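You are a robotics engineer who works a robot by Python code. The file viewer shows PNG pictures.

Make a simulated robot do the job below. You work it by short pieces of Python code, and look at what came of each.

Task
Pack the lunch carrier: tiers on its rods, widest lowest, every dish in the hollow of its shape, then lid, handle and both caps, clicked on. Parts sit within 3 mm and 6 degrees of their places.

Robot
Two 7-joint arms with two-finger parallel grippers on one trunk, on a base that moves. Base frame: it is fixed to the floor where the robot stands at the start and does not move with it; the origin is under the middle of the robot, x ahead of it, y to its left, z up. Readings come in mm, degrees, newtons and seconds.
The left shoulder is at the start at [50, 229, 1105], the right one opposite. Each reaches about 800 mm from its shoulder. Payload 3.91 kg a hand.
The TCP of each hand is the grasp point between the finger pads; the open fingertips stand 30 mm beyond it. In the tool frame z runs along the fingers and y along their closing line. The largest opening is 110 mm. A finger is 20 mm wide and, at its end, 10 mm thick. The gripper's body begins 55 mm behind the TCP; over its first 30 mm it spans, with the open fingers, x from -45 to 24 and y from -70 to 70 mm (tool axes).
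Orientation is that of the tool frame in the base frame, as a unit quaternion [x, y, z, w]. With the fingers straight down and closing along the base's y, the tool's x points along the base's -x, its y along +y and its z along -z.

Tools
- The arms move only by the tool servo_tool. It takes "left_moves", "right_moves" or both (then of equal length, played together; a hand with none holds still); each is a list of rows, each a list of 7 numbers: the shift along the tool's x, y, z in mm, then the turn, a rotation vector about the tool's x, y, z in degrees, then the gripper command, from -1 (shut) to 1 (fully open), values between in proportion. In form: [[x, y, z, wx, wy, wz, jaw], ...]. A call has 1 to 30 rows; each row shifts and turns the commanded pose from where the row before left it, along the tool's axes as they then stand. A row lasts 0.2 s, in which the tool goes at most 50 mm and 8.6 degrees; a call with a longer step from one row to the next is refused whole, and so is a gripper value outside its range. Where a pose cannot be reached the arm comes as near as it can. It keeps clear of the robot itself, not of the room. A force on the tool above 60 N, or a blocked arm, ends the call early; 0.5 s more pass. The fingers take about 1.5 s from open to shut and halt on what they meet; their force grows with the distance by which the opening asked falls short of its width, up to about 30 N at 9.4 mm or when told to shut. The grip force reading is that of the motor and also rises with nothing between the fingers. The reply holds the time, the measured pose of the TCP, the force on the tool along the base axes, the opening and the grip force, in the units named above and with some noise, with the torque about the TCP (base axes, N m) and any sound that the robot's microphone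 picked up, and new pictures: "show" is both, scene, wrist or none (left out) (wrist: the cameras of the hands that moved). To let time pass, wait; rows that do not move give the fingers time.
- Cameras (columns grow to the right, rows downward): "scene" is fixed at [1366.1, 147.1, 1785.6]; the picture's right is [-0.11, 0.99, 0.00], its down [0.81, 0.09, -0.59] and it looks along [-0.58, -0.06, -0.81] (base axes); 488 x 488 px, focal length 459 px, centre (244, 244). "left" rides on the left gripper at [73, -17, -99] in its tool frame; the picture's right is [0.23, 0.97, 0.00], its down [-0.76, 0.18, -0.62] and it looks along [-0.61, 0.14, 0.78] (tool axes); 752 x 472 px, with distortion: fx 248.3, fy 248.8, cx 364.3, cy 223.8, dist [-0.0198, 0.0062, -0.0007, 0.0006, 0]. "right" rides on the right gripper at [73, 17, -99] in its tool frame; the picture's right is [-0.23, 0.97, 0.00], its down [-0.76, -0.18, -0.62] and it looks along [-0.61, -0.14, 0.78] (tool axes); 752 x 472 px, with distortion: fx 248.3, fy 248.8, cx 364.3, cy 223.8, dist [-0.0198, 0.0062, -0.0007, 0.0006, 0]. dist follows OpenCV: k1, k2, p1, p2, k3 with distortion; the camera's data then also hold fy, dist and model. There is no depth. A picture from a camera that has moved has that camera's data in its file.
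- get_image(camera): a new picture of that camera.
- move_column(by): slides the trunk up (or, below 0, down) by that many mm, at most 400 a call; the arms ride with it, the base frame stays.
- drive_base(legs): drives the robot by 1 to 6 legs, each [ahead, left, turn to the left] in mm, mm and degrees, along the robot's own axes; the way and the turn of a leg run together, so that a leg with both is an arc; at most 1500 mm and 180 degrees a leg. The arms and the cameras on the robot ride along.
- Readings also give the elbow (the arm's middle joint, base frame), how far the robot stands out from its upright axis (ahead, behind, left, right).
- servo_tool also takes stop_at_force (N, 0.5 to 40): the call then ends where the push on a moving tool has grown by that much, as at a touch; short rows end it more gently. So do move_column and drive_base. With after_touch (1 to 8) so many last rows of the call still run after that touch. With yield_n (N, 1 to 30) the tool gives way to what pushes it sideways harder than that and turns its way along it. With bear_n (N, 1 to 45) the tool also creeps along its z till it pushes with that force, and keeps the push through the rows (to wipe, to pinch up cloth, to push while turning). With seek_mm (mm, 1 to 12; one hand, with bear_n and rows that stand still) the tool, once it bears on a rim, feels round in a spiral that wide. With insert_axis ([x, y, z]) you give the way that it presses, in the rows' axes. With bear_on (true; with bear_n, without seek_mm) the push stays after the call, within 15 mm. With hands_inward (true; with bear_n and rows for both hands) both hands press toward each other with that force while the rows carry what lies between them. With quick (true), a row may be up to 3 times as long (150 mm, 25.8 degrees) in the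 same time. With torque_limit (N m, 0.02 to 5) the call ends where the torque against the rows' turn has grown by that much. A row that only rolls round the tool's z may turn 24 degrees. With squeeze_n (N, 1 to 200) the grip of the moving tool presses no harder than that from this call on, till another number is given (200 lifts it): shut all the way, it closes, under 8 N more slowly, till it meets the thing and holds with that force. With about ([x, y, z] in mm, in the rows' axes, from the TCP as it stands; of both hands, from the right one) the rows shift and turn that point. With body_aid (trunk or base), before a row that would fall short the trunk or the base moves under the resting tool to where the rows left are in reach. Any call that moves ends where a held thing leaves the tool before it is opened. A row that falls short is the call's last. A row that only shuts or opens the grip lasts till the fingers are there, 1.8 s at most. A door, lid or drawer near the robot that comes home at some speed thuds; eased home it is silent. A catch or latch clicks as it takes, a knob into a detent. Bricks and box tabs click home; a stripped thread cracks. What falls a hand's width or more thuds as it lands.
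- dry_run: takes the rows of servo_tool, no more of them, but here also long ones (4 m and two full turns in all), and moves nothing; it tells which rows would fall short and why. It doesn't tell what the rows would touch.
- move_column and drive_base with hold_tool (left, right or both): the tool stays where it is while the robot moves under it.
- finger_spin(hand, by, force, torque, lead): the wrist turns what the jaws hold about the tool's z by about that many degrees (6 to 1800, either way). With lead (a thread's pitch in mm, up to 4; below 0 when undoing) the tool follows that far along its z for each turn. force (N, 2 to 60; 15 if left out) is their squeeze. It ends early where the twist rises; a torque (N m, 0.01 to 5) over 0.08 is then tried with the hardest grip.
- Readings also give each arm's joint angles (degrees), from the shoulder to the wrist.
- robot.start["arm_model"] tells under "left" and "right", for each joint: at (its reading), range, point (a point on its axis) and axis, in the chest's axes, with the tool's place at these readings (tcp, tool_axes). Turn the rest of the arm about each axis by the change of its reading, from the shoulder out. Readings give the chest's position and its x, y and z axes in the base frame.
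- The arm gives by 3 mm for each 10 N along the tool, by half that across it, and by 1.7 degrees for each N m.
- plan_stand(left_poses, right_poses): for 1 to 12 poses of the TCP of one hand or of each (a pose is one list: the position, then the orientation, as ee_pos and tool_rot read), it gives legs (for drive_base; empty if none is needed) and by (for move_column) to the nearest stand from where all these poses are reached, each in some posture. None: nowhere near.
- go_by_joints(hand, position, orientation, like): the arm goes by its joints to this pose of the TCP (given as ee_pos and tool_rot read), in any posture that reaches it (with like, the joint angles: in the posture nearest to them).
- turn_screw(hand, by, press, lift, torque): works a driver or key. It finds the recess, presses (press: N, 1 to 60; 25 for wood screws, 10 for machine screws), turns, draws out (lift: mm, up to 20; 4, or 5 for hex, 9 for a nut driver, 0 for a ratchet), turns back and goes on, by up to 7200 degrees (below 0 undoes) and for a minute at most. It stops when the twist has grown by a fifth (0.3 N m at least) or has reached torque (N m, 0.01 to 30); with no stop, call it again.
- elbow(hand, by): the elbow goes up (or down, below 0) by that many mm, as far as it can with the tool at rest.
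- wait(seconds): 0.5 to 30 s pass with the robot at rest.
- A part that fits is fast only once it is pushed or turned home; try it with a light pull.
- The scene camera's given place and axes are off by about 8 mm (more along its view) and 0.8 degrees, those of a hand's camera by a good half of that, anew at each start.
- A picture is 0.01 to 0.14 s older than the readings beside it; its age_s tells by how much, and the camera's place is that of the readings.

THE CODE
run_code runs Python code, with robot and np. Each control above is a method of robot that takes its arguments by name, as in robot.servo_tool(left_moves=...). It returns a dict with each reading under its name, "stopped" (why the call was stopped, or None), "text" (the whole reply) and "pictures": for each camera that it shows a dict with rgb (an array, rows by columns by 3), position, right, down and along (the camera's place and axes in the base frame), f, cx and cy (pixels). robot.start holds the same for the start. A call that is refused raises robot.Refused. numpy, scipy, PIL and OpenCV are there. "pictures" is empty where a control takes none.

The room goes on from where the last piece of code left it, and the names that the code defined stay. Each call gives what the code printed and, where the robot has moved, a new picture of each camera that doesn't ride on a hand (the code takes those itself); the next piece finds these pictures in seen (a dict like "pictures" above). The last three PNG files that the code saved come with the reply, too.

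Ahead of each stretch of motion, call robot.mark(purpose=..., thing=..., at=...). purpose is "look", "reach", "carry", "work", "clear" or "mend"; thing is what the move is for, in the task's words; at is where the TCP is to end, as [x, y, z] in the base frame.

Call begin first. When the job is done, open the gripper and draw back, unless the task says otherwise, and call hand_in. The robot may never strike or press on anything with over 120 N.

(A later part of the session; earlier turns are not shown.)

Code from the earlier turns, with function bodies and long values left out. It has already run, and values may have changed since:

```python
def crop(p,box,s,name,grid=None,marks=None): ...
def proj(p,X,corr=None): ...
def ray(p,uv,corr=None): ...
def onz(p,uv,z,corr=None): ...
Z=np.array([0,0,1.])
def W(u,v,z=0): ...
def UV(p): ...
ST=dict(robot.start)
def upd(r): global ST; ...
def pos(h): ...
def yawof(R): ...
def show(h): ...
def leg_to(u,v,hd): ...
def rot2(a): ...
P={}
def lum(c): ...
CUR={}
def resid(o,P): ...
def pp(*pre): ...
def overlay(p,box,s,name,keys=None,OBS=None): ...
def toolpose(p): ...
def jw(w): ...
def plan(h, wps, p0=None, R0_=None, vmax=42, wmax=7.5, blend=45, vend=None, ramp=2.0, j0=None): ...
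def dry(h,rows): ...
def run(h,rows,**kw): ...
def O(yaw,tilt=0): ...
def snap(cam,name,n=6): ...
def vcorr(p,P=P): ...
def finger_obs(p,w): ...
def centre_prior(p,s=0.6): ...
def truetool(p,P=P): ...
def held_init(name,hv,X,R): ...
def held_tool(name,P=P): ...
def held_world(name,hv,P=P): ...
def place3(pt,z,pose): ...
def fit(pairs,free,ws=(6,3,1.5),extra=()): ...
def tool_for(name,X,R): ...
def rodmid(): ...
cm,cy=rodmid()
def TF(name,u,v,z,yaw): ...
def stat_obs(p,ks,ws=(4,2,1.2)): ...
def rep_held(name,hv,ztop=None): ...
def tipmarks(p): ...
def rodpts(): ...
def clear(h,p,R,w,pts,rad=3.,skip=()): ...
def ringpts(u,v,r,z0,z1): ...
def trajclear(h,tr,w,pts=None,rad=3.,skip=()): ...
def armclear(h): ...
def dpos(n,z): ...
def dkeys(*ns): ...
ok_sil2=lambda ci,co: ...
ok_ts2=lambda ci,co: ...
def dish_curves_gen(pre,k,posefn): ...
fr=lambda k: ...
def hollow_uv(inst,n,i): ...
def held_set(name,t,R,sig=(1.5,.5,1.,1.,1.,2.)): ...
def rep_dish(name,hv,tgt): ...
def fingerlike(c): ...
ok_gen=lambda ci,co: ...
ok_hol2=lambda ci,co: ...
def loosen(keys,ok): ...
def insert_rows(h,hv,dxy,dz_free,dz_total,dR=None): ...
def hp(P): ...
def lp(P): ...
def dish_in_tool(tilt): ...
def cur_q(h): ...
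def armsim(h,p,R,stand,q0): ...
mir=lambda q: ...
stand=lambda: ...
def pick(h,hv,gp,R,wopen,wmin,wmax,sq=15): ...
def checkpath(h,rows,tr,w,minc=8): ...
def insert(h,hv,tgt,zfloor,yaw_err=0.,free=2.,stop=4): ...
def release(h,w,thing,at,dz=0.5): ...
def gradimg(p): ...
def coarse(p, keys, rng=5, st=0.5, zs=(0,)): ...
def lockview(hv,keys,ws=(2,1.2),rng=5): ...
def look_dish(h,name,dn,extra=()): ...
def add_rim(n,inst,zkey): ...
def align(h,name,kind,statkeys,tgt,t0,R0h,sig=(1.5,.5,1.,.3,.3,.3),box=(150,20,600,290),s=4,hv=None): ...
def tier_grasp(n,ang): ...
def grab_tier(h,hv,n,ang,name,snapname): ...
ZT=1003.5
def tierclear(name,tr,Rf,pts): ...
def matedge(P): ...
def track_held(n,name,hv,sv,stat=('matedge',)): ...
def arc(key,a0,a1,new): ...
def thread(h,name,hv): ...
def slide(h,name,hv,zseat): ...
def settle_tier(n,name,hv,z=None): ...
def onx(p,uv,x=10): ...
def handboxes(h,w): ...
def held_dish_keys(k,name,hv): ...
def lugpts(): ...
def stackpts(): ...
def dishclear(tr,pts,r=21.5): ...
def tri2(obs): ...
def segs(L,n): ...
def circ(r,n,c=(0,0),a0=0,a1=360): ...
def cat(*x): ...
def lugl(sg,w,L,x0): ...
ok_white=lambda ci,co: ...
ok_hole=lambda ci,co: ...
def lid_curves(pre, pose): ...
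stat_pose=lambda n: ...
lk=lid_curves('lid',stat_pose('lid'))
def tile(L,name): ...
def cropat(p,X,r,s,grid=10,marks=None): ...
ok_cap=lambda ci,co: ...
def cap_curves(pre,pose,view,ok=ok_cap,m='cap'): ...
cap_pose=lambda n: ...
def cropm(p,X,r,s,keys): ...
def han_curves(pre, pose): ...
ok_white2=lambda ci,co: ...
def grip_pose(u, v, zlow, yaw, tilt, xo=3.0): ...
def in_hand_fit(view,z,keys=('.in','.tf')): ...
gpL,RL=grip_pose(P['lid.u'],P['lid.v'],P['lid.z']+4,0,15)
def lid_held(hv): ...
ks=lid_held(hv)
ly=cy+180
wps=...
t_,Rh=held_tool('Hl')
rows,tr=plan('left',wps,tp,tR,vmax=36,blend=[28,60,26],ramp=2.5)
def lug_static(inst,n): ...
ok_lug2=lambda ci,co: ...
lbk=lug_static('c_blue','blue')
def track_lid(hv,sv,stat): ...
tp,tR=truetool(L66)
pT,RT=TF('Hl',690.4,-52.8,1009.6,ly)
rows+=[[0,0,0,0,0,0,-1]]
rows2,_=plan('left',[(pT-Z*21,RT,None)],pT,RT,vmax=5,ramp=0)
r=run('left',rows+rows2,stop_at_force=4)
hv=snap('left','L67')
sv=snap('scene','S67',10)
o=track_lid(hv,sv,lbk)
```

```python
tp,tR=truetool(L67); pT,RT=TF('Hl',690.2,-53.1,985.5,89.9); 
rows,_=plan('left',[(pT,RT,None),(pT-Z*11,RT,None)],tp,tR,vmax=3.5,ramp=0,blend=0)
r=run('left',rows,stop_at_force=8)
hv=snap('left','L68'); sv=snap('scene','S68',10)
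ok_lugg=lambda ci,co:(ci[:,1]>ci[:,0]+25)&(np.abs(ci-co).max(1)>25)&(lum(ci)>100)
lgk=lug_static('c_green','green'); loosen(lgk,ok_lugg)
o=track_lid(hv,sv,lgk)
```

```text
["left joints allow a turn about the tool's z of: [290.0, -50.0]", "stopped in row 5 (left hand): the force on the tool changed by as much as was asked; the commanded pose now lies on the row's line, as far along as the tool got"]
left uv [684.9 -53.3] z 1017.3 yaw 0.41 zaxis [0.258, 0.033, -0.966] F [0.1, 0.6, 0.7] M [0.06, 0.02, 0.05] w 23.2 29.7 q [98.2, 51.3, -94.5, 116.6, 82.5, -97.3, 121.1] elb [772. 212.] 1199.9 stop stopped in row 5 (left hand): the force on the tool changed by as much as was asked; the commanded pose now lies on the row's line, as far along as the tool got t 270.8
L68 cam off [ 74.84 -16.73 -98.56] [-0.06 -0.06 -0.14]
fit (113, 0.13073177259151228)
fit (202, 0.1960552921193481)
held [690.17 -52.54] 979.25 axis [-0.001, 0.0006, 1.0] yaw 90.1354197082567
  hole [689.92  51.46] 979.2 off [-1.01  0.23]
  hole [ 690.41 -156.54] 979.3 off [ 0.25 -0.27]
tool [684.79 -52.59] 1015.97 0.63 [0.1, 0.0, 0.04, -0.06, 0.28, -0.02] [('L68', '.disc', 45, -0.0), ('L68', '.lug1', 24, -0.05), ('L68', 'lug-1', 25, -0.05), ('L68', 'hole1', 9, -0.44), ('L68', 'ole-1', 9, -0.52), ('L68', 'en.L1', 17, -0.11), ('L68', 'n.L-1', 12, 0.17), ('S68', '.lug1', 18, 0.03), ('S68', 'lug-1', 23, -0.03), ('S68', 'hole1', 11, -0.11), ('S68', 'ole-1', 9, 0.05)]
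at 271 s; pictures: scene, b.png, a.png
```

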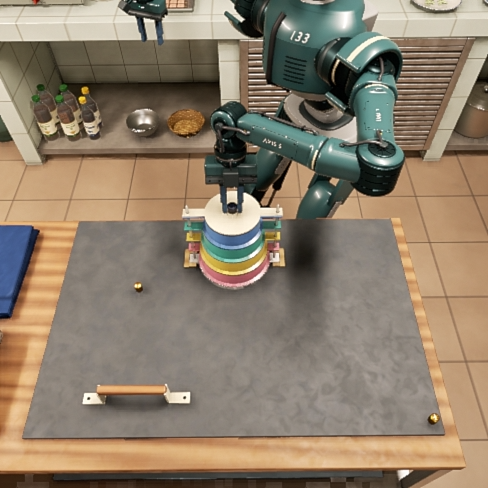

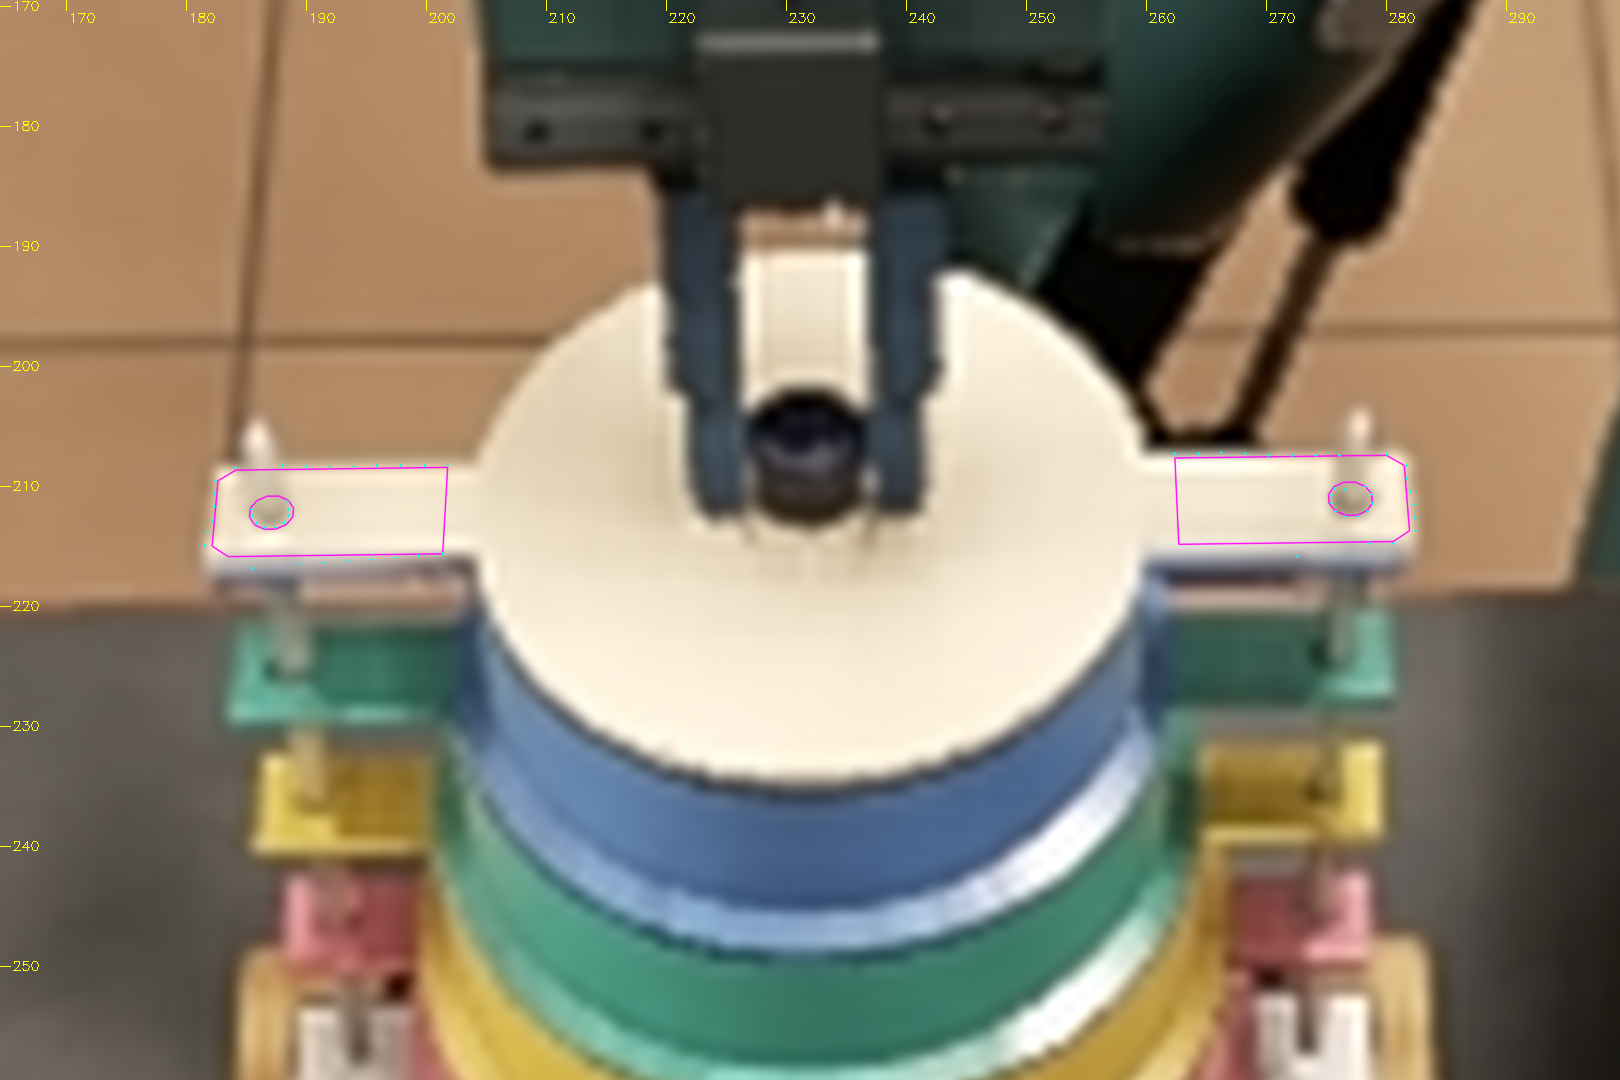

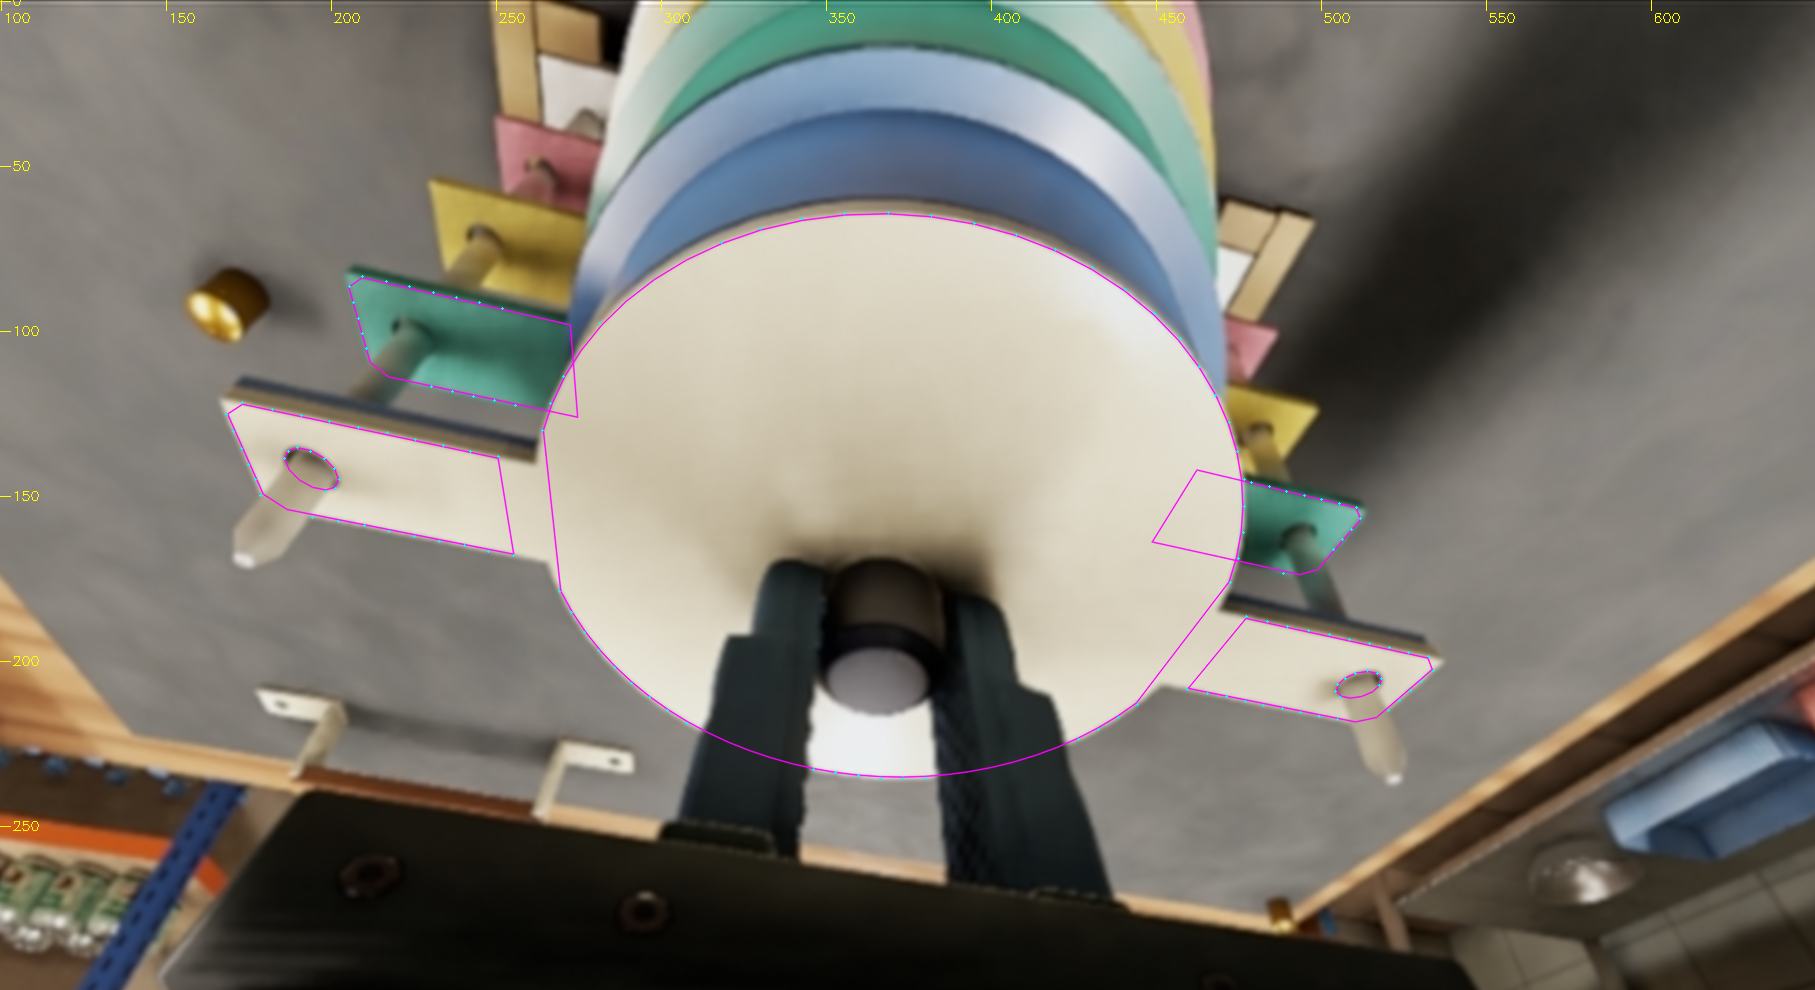

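```python
X,R=held_world('Hl',L68); P.update({'c_lid.u':float(UV(X)[0]),'c_lid.v':float(UV(X)[1]),'c_lid.z':979.0,'c_lid.yaw':90.13}); clk=lid_curves('c_lid',stat_pose('c_lid'))
for a_,b_ in (((173.6,169.2),(185.8,204.6)),((522,235.2),(277.7,203.8))):
    t_=tri2([(L68,a_),(S68,b_)]); print('tip',UV(t_),t_[2].round(1),UV(onz(L68,np.array(a_),ZT,vcorr(L68))))
pp('rod')
prs=[(v,cap_curves('capF',cap_pose('capF'),v)) for v in (L64,L65,S68)]
o=fit(prs,lambda k:k.startswith('capF'),(3,2,1.2)); pp('cap')
gpC,RC_=grip_pose(P['capF.u'],P['capF.v'],P['zmat']+4.5,8,25,xo=5)
p1,R1_=truetool(L68)
pre=gpC+Z*38-W(10,1.5)
rows,tr=plan('left',[(p1+Z*48+W(-4,0),None,34,25),(W(820,60,1060),O(3,18),34),(pre+W(-40,-25,55),RC_,34),(pre,RC_,34,26)],p1,R1_,vmax=46,blend=[22,60,30],j0=jw(34))
checkpath('left',rows,tr,34); rows2,_=plan('left',[(gpC,RC_,34)],pre,RC_,vmax=20); print(dry('left',rows+rows2))
assert 'every row' in dry('left',rows+rows2)
release('left',34,'lid',p1+Z*48,0.3)
robot.mark(purpose='reach',thing='far cap',at=gpC.tolist())
r=run('left',rows)
hv=snap('left','L69'); sv=snap('scene','S69',10); kF=cap_curves('capF',cap_pose('capF'),hv); o=lockview(hv,kF); overlay(hv,(290,70,440,220),8,'a.png',kF,o)
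o=fit([(sv,clk)],lambda k:k in('c_lid.u','c_lid.v','c_lid.yaw'),(2,1.2)); pp('c_lid'); crop(sv,(170,175,295,295),10,'b.png',10)
```

```text
tip [ 689.42 -155.87] 1004.2 [ 690.04 -155.47]
tip [689.5   50.97] 1003.4 [689.36  50.13]
{'rodd': 6.0, 'rod.d': 6.57, 'rod1.u': 690.93, 'rod1.v': 51.23, 'rod-1.u': 690.16, 'rod-1.v': -156.27}
fit (68, 0.48878383437956097)
{'cap.R': 9.11, 'cap.H': 20.38, 'capN.u': 779.99, 'capN.v': -292.47, 'capF.u': 1106.76, 'capF.v': 363.09}
19 every row is in reach (55.8, 't+', [726.0, -16.0], 1063)
arm clr [204, 163] [  86.   88. -120.   52.   97.  -42.   33.]
every row is in reach
["left joints allow a turn about the tool's z of: [290.0, -50.0]"]
left uv [685.  -53.7] z 1017.2 yaw 0.39 zaxis [0.252, 0.03, -0.967] F [-0.1, -0.4, 1.5] M [0.02, 0.01, 0.01] w 33.5 0.0 q [98.1, 51.4, -94.3, 116.3, 82.8, -97.1, 120.8] elb [771. 215.] 1202.1 stop None t 271.8
["left joints allow a turn about the tool's z of: [200.0, -140.0]"]
left uv [1088.6  359.3] z 864.8 yaw 7.73 zaxis [0.404, 0.108, -0.909] F [-0.6, 0.1, -0.2] M [0.03, 0.01, 0.0] w 33.9 0.1 q [81.7, 87.8, -114.3, 52.4, 96.4, -42.7, 32.9] elb [741. 407.] 1156.8 stop None t 276.1
L69 cam off [ 75.71 -17.5  -97.56] [-0.09 -0.06 -0.04]
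fit (23, 0.27702690332765806)
coarse [-0.5  2.   1. ] tool [1087.55  356.99] 864.66 7.79 sd [np.float64(0.18), np.float64(0.36), np.float64(0.83)]
fit (118, 0.2478960998871696)
{'c_lid.u': 690.11, 'c_lid.v': -52.13, 'c_lid.z': 979.0, 'c_lid.yaw': 89.84}
at 276 s; pictures: scene, a.png, b.png
```

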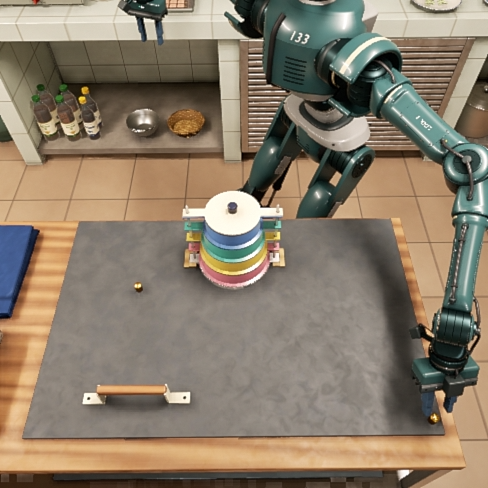

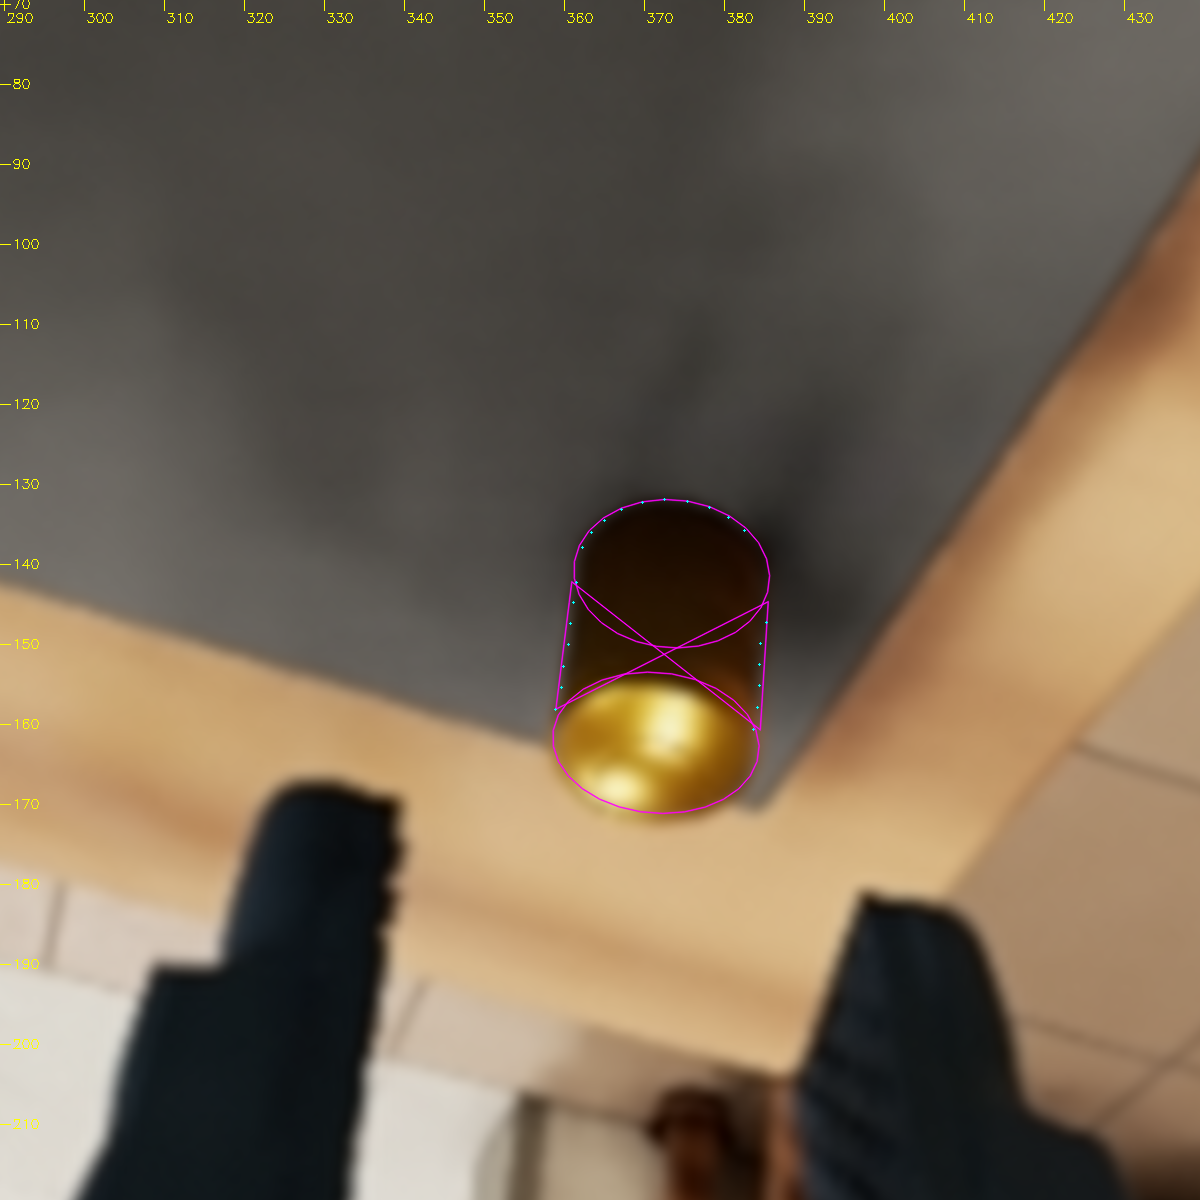

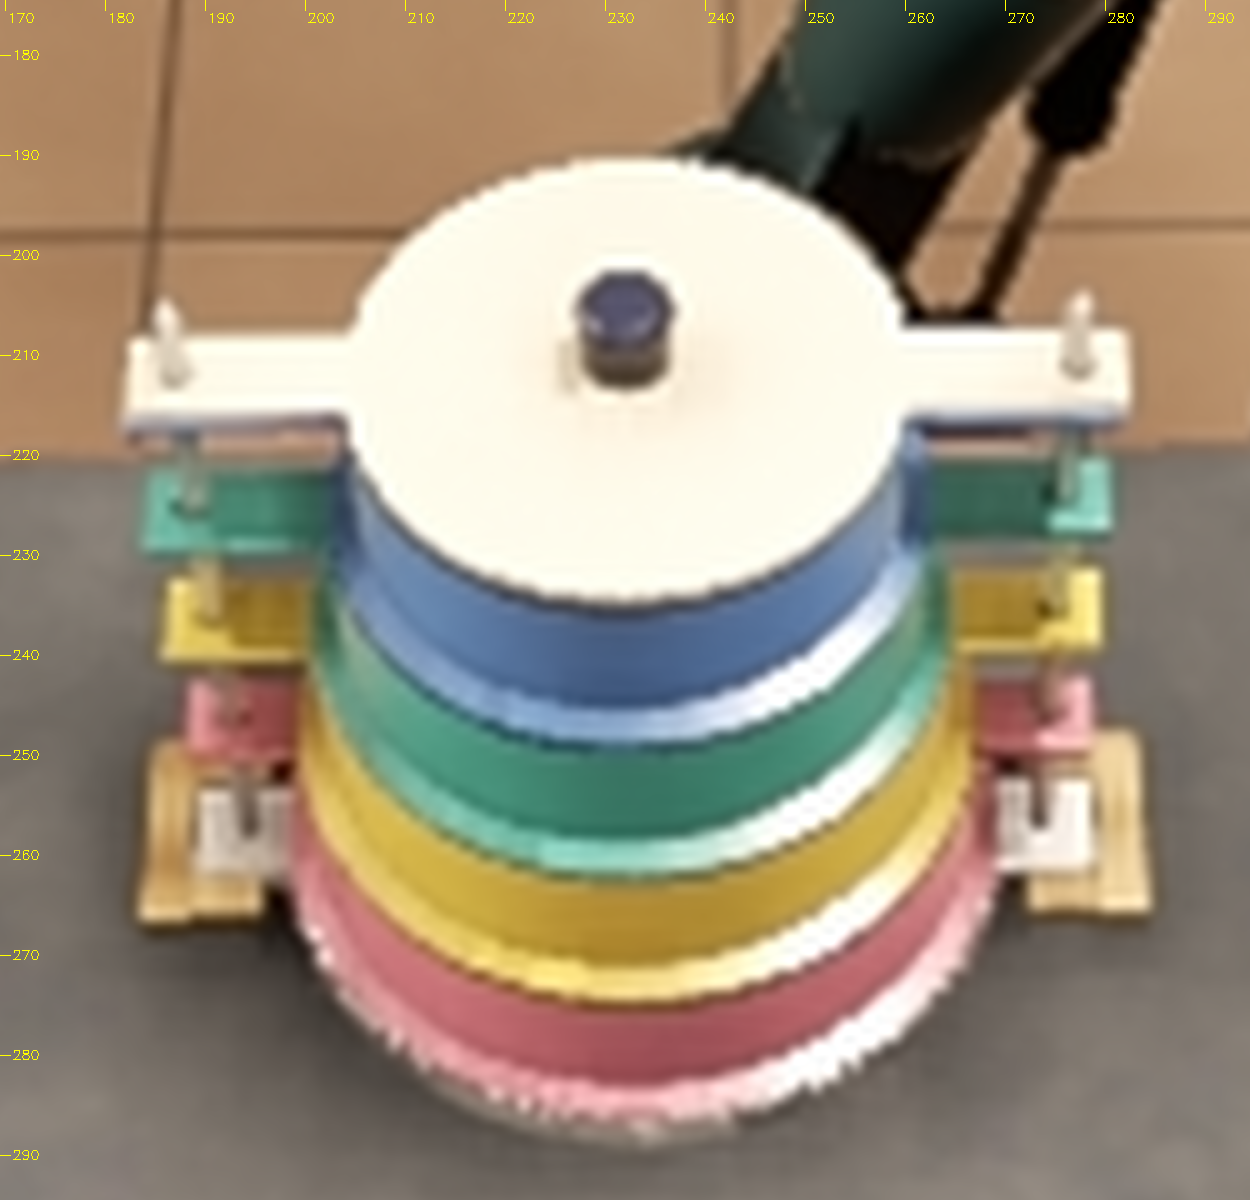

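```python
tp,tR=truetool(L69)
rows,tr=plan('left',[(gpC+Z*21-W(1,0),RC_,29),(gpC,RC_,29)],tp,tR,vmax=15,blend=6)
r=run('left',rows+[[0,0,0,0,0,0,-1],[0,0,0,0,0,0,-1]],squeeze_n=200); assert not r['stopped'] and 15<ST['left_grip_width']<21
hv=snap('left','L70'); sv=snap('scene','S70',10); kF=cap_curves('capF',cap_pose('capF'),hv)
m=centre_prior(hv,1.); tp0=toolpose(hv)[0]; print('reading',UV(hv['ee']),hv['ee'][2],'gp',UV(gpC),gpC[2])
crop(hv,(320,140,410,240),12,'a.png',5,[proj(hv,CUR[k][0](P)[0]) for k in kF[:2]]); crop(sv,(410,390,460,435),20,'b.png',5)
```

```text
["left joints allow a turn about the tool's z of: [190.0, -150.0]"]
left uv [1100.6  364.2] z 822.8 yaw 7.76 zaxis [0.405, 0.11, -0.907] F [-0.3, -0.8, 0.6] M [0.02, -0.01, 0.02] w 16.8 29.2 q [68.2, 78.6, -115.9, 38.4, 117.7, -35.5, 21.2] elb [759. 370.] 1138.4 stop None t 278.3
L70 cam off [ 74.83 -15.81 -98.92] [ 0.01  0.05 -0.03]
reading [1100.55  364.16] 822.8 gp [1098.69  361.95] 825.0285558782438
at 278 s; pictures: scene, a.png, b.png
```

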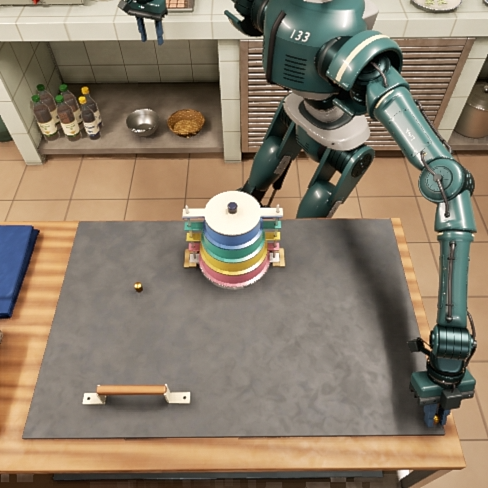

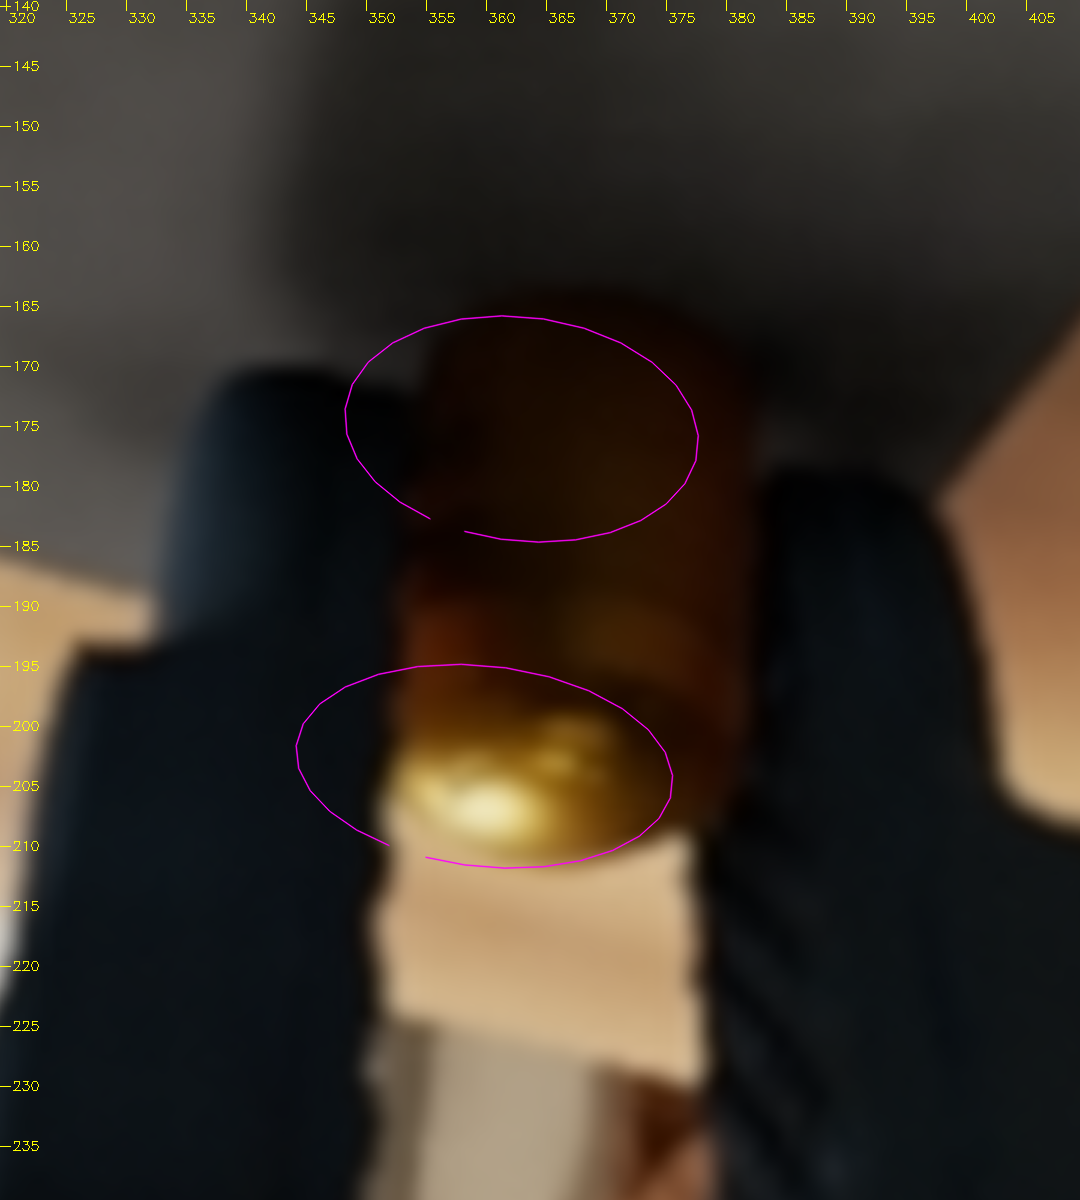

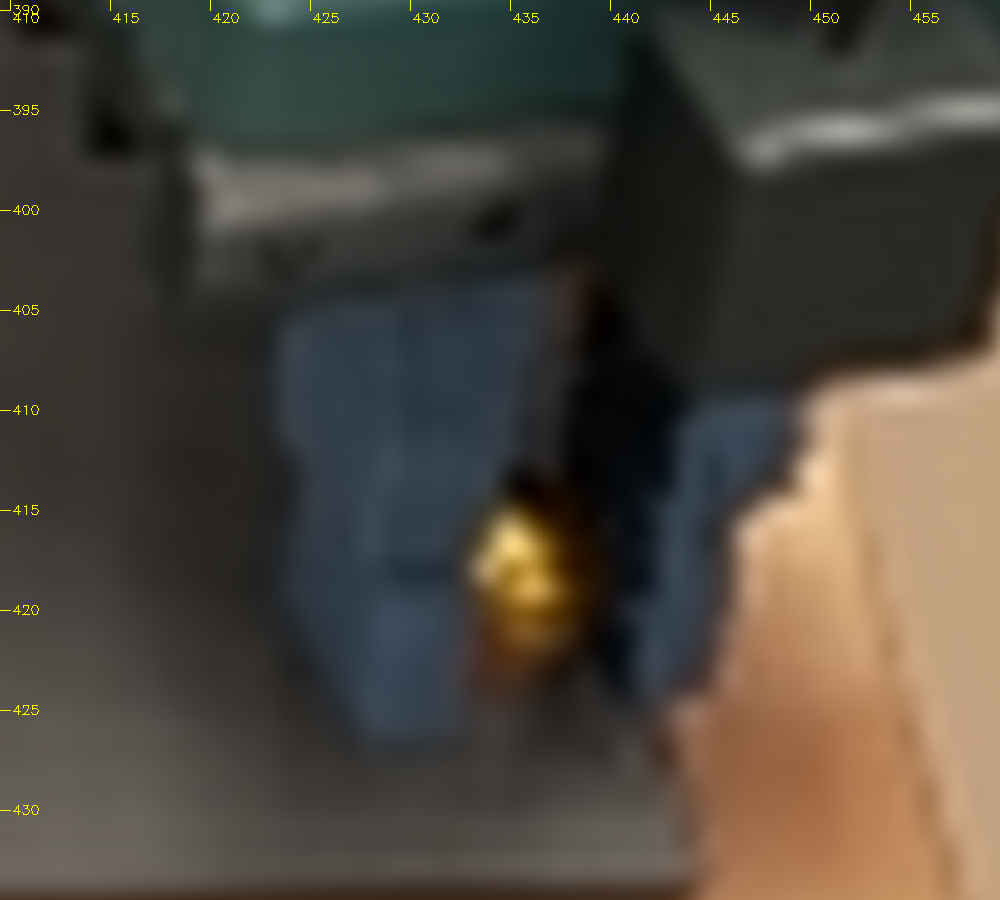

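```python
u0,v0,hd,zc=stand(); pk=np.array([u0,v0])+rot2(hd)@[330,400]; parkL=W(*pk,1065); print(pk)
p0=pos('left')
rows,tr=plan('left',[(p0+Z*50+W(-6,-1),None,None,22),(W(930,290,1020),O(-18,25),None),(parkL,O(hd,25),None)],vmax=44,blend=[22,70])
checkpath('left',rows,tr,18)
robot.mark(purpose='carry',thing='far cap',at=W(680,51,1016).tolist())
r=run('left',rows)
hv=snap('left','L71'); crop(hv,(320,140,410,240),9,'a.png',5)
qR=cur_q('right')
zbar=845
for st_ in [(243,-245,65,1172),(243,-235,60,1172),(243,-225,55,1172),(243,-250,70,1172),(243,-245,65,1120),(243,-235,60,1120)]:
    print(st_)
    for zt,tl in ((862,0),(862,-12),(862,12)):
        q=armsim('right',W(1054.5,-263,zt),O(-90,tl),st_,np.array([80,70,-100,40,-95,60,-70.]))
crop(R11,(195,135,275,200),14,'b.png',5)
```

```text
[766.41 120.54]
15 every row is in reach (85.3, 't-', 'end')
arm clr [261, 234] [ 89. 106. -75. 135.  88. -78.  31.]
["left joints allow a turn about the tool's z of: [200.0, -140.0]"]
left uv [765.3 120.1] z 1063.7 yaw -55.97 zaxis [0.283, -0.317, -0.905] F [0.3, 0.1, 0.4] M [0.0, -0.01, 0.0] w 16.8 30.1 q [92.8, 105.4, -78.5, 135.6, 86.5, -79.0, 31.3] elb [689. 477.] 1178.2 stop None t 281.9
L71 cam off [ 74.52 -16.91 -98.36] [-0.02 -0.07 -0.01]
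(243, -245, 65, 1172)
[ 70.  76. -96.  33. -71.  72. -70.] 0.0 elb [ 777. -342.] 1137.0 clr [169, 206] d 596.0
[ 65.  79. -93.  33. -56.  68. -79.] 0.0 elb [ 774. -361.] 1138.0 clr [179, 221] d 596.0
[ 72.  70. -98.  29. -82.  77. -66.] 0.0 elb [ 779. -311.] 1131.0 clr [150, 182] d 600.0
(243, -235, 60, 1172)
[ 71.  68. -93.  28. -75.  74. -72.] 0.0 elb [ 772. -335.] 1127.0 clr [163, 194] d 602.0
[ 66.  72. -88.  29. -63.  71. -79.] 0.0 elb [ 769. -357.] 1126.0 clr [175, 210] d 601.0
[ 73.  61. -97.  22. -84.  79. -69.] 0.0 elb [ 773. -299.] 1121.0 clr [138, 164] d 607.0
(243, -225, 55, 1172)
[ 73.  57. -90.  17. -79.  77. -76.] 0.0 elb [ 765. -312.] 1116.0 clr [145, 168] d 609.0
[ 69.  62. -84.  19. -69.  75. -82.] 0.0 elb [ 764. -340.] 1115.0 clr [162, 188] d 608.0
[ 74.  49. -98.   8. -84.  79. -75.] 2.4 elb [ 760. -269.] 1109.0 clr [112, 131] d 611.0
(243, -250, 70, 1172)
[  69.   83. -101.   37.  -65.   70.  -71.] 0.0 elb [ 780. -338.] 1148.0 clr [168, 211] d 592.0
[  65.   86. -102.   36.  -47.   66.  -81.] 0.0 elb [ 777. -354.] 1151.0 clr [177, 223] d 593.0
[  70.   78. -101.   34.  -78.   75.  -65.] 0.0 elb [ 783. -313.] 1141.0 clr [152, 190] d 595.0
(243, -245, 65, 1120)
[ 81.  80. -97.  39. -79.  79. -67.] 0.0 elb [ 775. -361.] 1106.0 clr [157, 206] d 588.0
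[ 78.  84. -96.  40. -65.  74. -74.] 0.0 elb [ 770. -381.] 1107.0 clr [168, 222] d 587.0
[ 82.  75. -99.  37. -88.  84. -63.] 0.0 elb [ 780. -332.] 1104.0 clr [140, 183] d 592.0
(243, -235, 60, 1120)
[ 81.  72. -95.  35. -80.  80. -68.] 0.0 elb [ 772. -355.] 1101.0 clr [156, 198] d 594.0
[ 77.  77. -92.  36. -69.  76. -74.] 0.0 elb [ 768. -378.] 1100.0 clr [168, 215] d 593.0
[ 83.  67. -99.  31. -89.  84. -65.] 0.0 elb [ 776. -324.] 1099.0 clr [137, 173] d 598.0
at 282 s; pictures: scene, a.png, b.png
```

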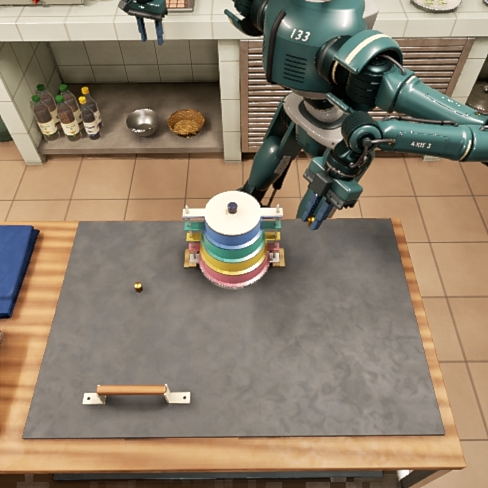

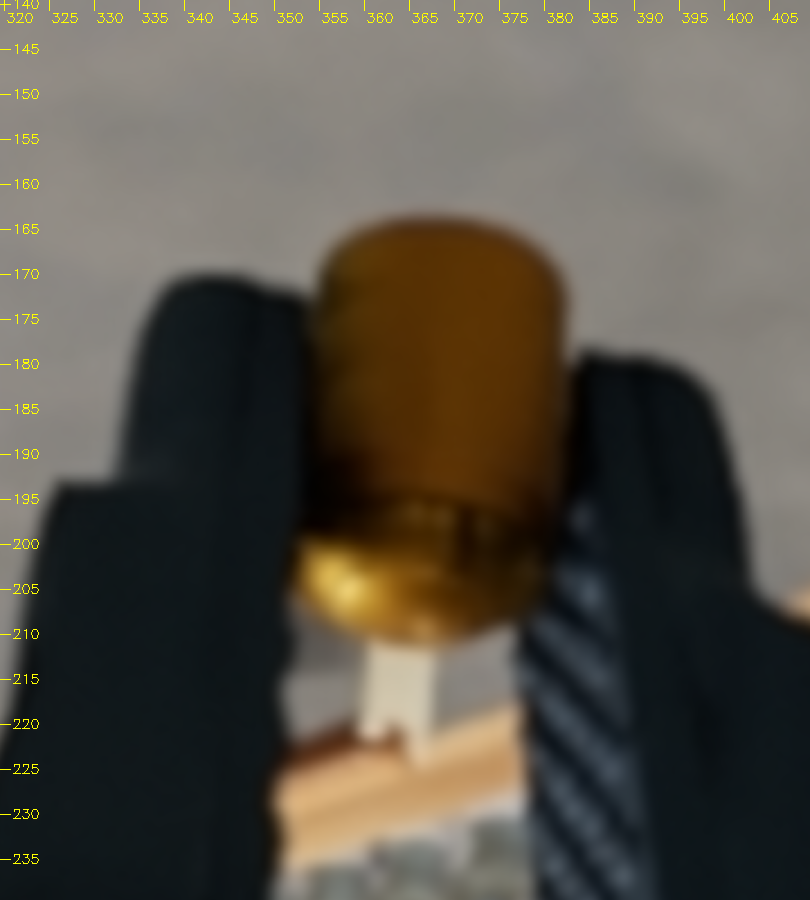

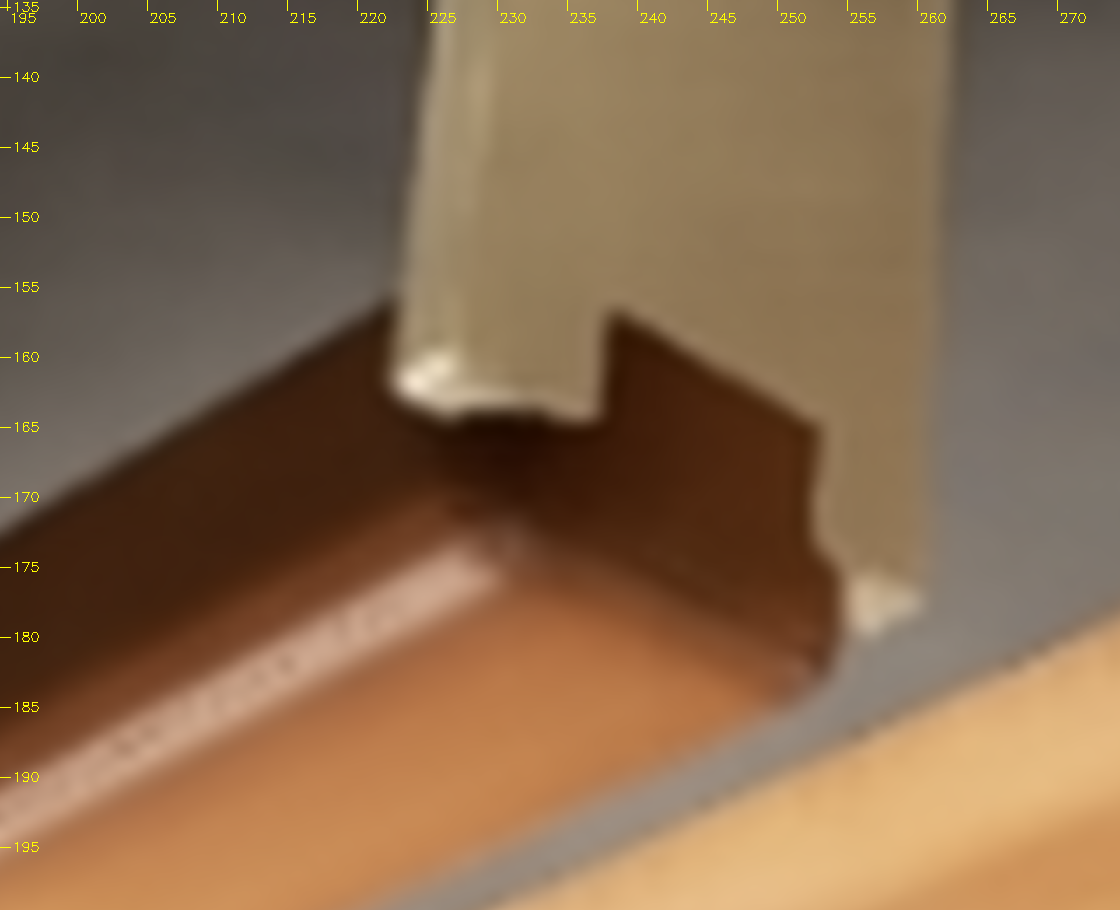

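```python
c11=vcorr(R11)
for uv in ((235.6,87.3),(263.8,111.2)): print(UV(onz(R11,np.array(uv),792.1,c11)))
def onv(p,uv,v):
    t,d=ray(p,np.array(uv,float),vcorr(p)); n=W(0,1); X=t+d*(v-t@n)/(d@n); return np.r_[UV(X),X[2]].round(1)
def onu(p,uv,u):
    t,d=ray(p,np.array(uv,float),vcorr(p)); n=W(1,0); X=t+d*(u-t@n)/(d@n); return np.r_[UV(X),X[2]].round(1)
vp=UV(onz(R11,np.array([263.8,111.2]),792.1,c11))[1]
for uv in ((238,156.5),(253,165),(237,164.5),(260.3,177.5),(227.5,163.5),(231,173),(253,183)): print(uv,onv(R11,uv,vp))
print('near side lower edge',onu(R11,(200,169),1046.5),onu(R11,(150,197),1046.5),'far top edge',onu(R11,(240,190),1062.5))
# sweep of both hands and elbows on the arc
u0,v0,hd,zc=stand(); u1,v1,hd1=241,-250,70
def sweep(u0,v0,hd,u1,v1,hd1,n=25):
    a=np.radians(hd1-hd); d=np.array([u1-u0,v1-v0]); k=(a/2)/np.sin(a/2); vel=rot2(-np.degrees(a/2))@d*k; out=[]; p=np.array([u0,v0],float)
    for i in range(n):
        p=p+rot2(np.degrees(a)*(i+.5)/n)@vel/n; out.append((p.copy(),hd+np.degrees(a)*(i+1)/n))
    return out
rel=lambda X:rot2(-hd)@(UV(np.array(X))-[u0,v0])
for nm,X in (('L',pos('left')),('R',pos('right')),('eL',ST['left_elbow']),('eR',ST['right_elbow'])):
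    pts=np.array([p+rot2(h_)@rel(X) for p,h_ in sweep(u0,v0,hd,u1,v1,hd1)]); 
    dd=np.hypot(pts[:,0]-690.5,np.maximum(np.abs(pts[:,1]+52.5)-115,0))
    print(nm,'z',X[2],'umin',pts[:,0].min().round(),'end',pts[-1].round(),'min dist to carrier',dd.min().round())
print(leg_to(u1,v1,hd1))
```

```text
[1044.3 -191.9]
[1066.05 -192.42]
(238, 156.5) [1050.5 -192.4  838.8]
(253, 165) [1060.4 -192.4  838.8]
(237, 164.5) [1050.4 -192.4  844.2]
(260.3, 177.5) [1066.  -192.4  844.5]
(227.5, 163.5) [1045.  -192.4  846.6]
(231, 173) [1047.4 -192.4  851.2]
(253, 183) [1061.2 -192.4  850.6]
near side lower edge [1046.5 -220.9  837.1] [1046.5 -278.3  835.5] far top edge [1062.5 -205.3  849.9]
L z 1063.7 umin -21.0 end [-21. 197.] min dist to carrier 110.0
R z 1048.6 umin 54.0 end [ 756. -144.] min dist to carrier 56.0
eL z 1178.2 umin -263.0 end [-263.  -76.] min dist to carrier 445.0
eR z 1158.7 umin -186.0 end [ 741. -435.] min dist to carrier 272.0
[-73.50465680511246, -516.2023930381317, 126.1]
at 282 s; pictures: none, as the robot has not moved
```

```python
gpH=W(P['han.u'],P['han.v'],863)
robot.mark(purpose='reach',thing='handle',at=gpH.tolist())
r=upd(robot.drive_base(legs=[leg_to(240,-250,70)])); print(r['stopped'],[l for l in r['text'].split('\n') if not l.startswith(('left_','right_'))]); show('right'); show('left'); print(stand())
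```

```text
None ['t: 287.8', 'trunk travel left (down, up): [-397.0, 106.0]', 'robot x, y, heading: [278.6, -212.7, 79.2]', 'stands out: [370.0, 295.0, 596.0, 592.0]', 'chest position: [276.6, -210.1, 1176.9]', 'chest axes: [[0.1855, 0.9826, 0.0002], [-0.9826, 0.1855, 0.0], [-0.0001, -0.0002, 1.0]]', 'cut short: leg 1']
right uv [ 758.4 -118.7] z 1047.4 yaw -72.6 zaxis [-0.005, 0.003, -1.0] F [-0.3, -0.3, 0.4] M [-0.01, 0.0, 0.0] w 45.0 0.1 q [109.7, 104.0, -93.9, 124.5, -84.9, 105.0, -13.7] elb [ 760. -409.] 1157.1 stop None t 287.8
left uv [-31.5 192.5] z 1062.0 yaw 72.58 zaxis [0.071, 0.418, -0.906] F [0.0, 0.4, -0.4] M [0.04, 0.01, -0.04] w 16.8 30.3 q [92.8, 105.4, -78.5, 135.5, 86.5, -79.0, 31.4] elb [-263.  -91.] 1179.7 stop None t 287.8
(np.float64(248.51034375594864), np.float64(-242.67710861616143), np.float64(72.2092446475411), 1176.9)
at 288 s; pictures: scene
```

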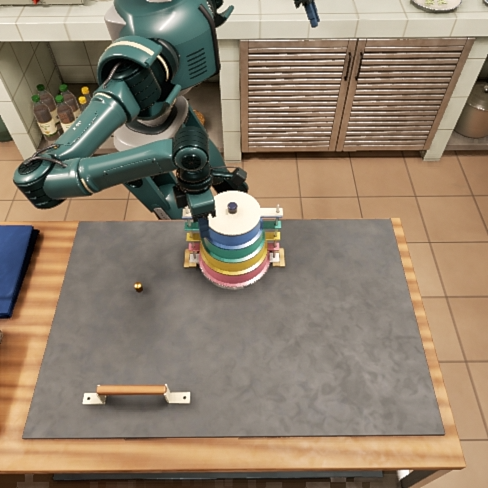

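```python
print(r['text']); print({k:v for k,v in r.items() if 'cut' in k or 'bump' in k or 'sound' in k})
sv=snap('scene','S72',8); tile([crop(S69,(170,175,295,295),6,None,10),crop(S72,(170,175,295,295),6,None,10)],'a.png')
pre=gpH+Z*50
rows,tr=plan('right',[(W(900,-215,1030),O(-85),36),(pre+W(-10,3,36),O(-90),36),(pre,O(-90),36,26)],vmax=46,blend=[60,20])
checkpath('right',rows,tr,45); rows2,_=plan('right',[(gpH,O(-90),36)],pre,O(-90),vmax=20); print(dry('right',rows+rows2))
```

```text
t: 287.8
left_ee_pos: [-55.0, 187.1, 1062.0]
left_tool_rot: [-0.625, 0.75, 0.141, 0.165]
left_ft_force: [0.0, 0.4, -0.4]
left_moment: [0.04, 0.01, -0.04]
left_grip_width: 16.8
left_gripper_force: 30.3
left_joint angles: [92.8, 105.4, -78.5, 135.5, 86.5, -79.0, 31.4]
left_elbow: [-249.4, -122.7, 1179.7]
right_ee_pos: [767.3, -24.0, 1047.4]
right_tool_rot: [0.541, 0.841, 0.0, -0.003]
right_ft_force: [-0.3, -0.3, 0.4]
right_moment: [-0.01, 0.0, 0.0]
right_grip_width: 45.0
right_gripper_force: 0.1
right_joint angles: [109.7, 104.0, -93.9, 124.5, -84.9, 105.0, -13.7]
right_elbow: [804.3, -312.3, 1157.1]
trunk travel left (down, up): [-397.0, 106.0]
robot x, y, heading: [278.6, -212.7, 79.2]
stands out: [370.0, 295.0, 596.0, 592.0]
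chest position: [276.6, -210.1, 1176.9]
chest axes: [[0.1855, 0.9826, 0.0002], [-0.9826, 0.1855, 0.0], [-0.0001, -0.0002, 1.0]]
cut short: leg 1
{'cut short': 'leg 1'}
11 every row is in reach (49.1, 't-', [768.0, -125.0], 1046)
arm clr [182, 189] [ 101.   94. -119.   46.  -78.   77.  -67.]
every row is in reach
at 288 s; pictures: scene, a.png
```

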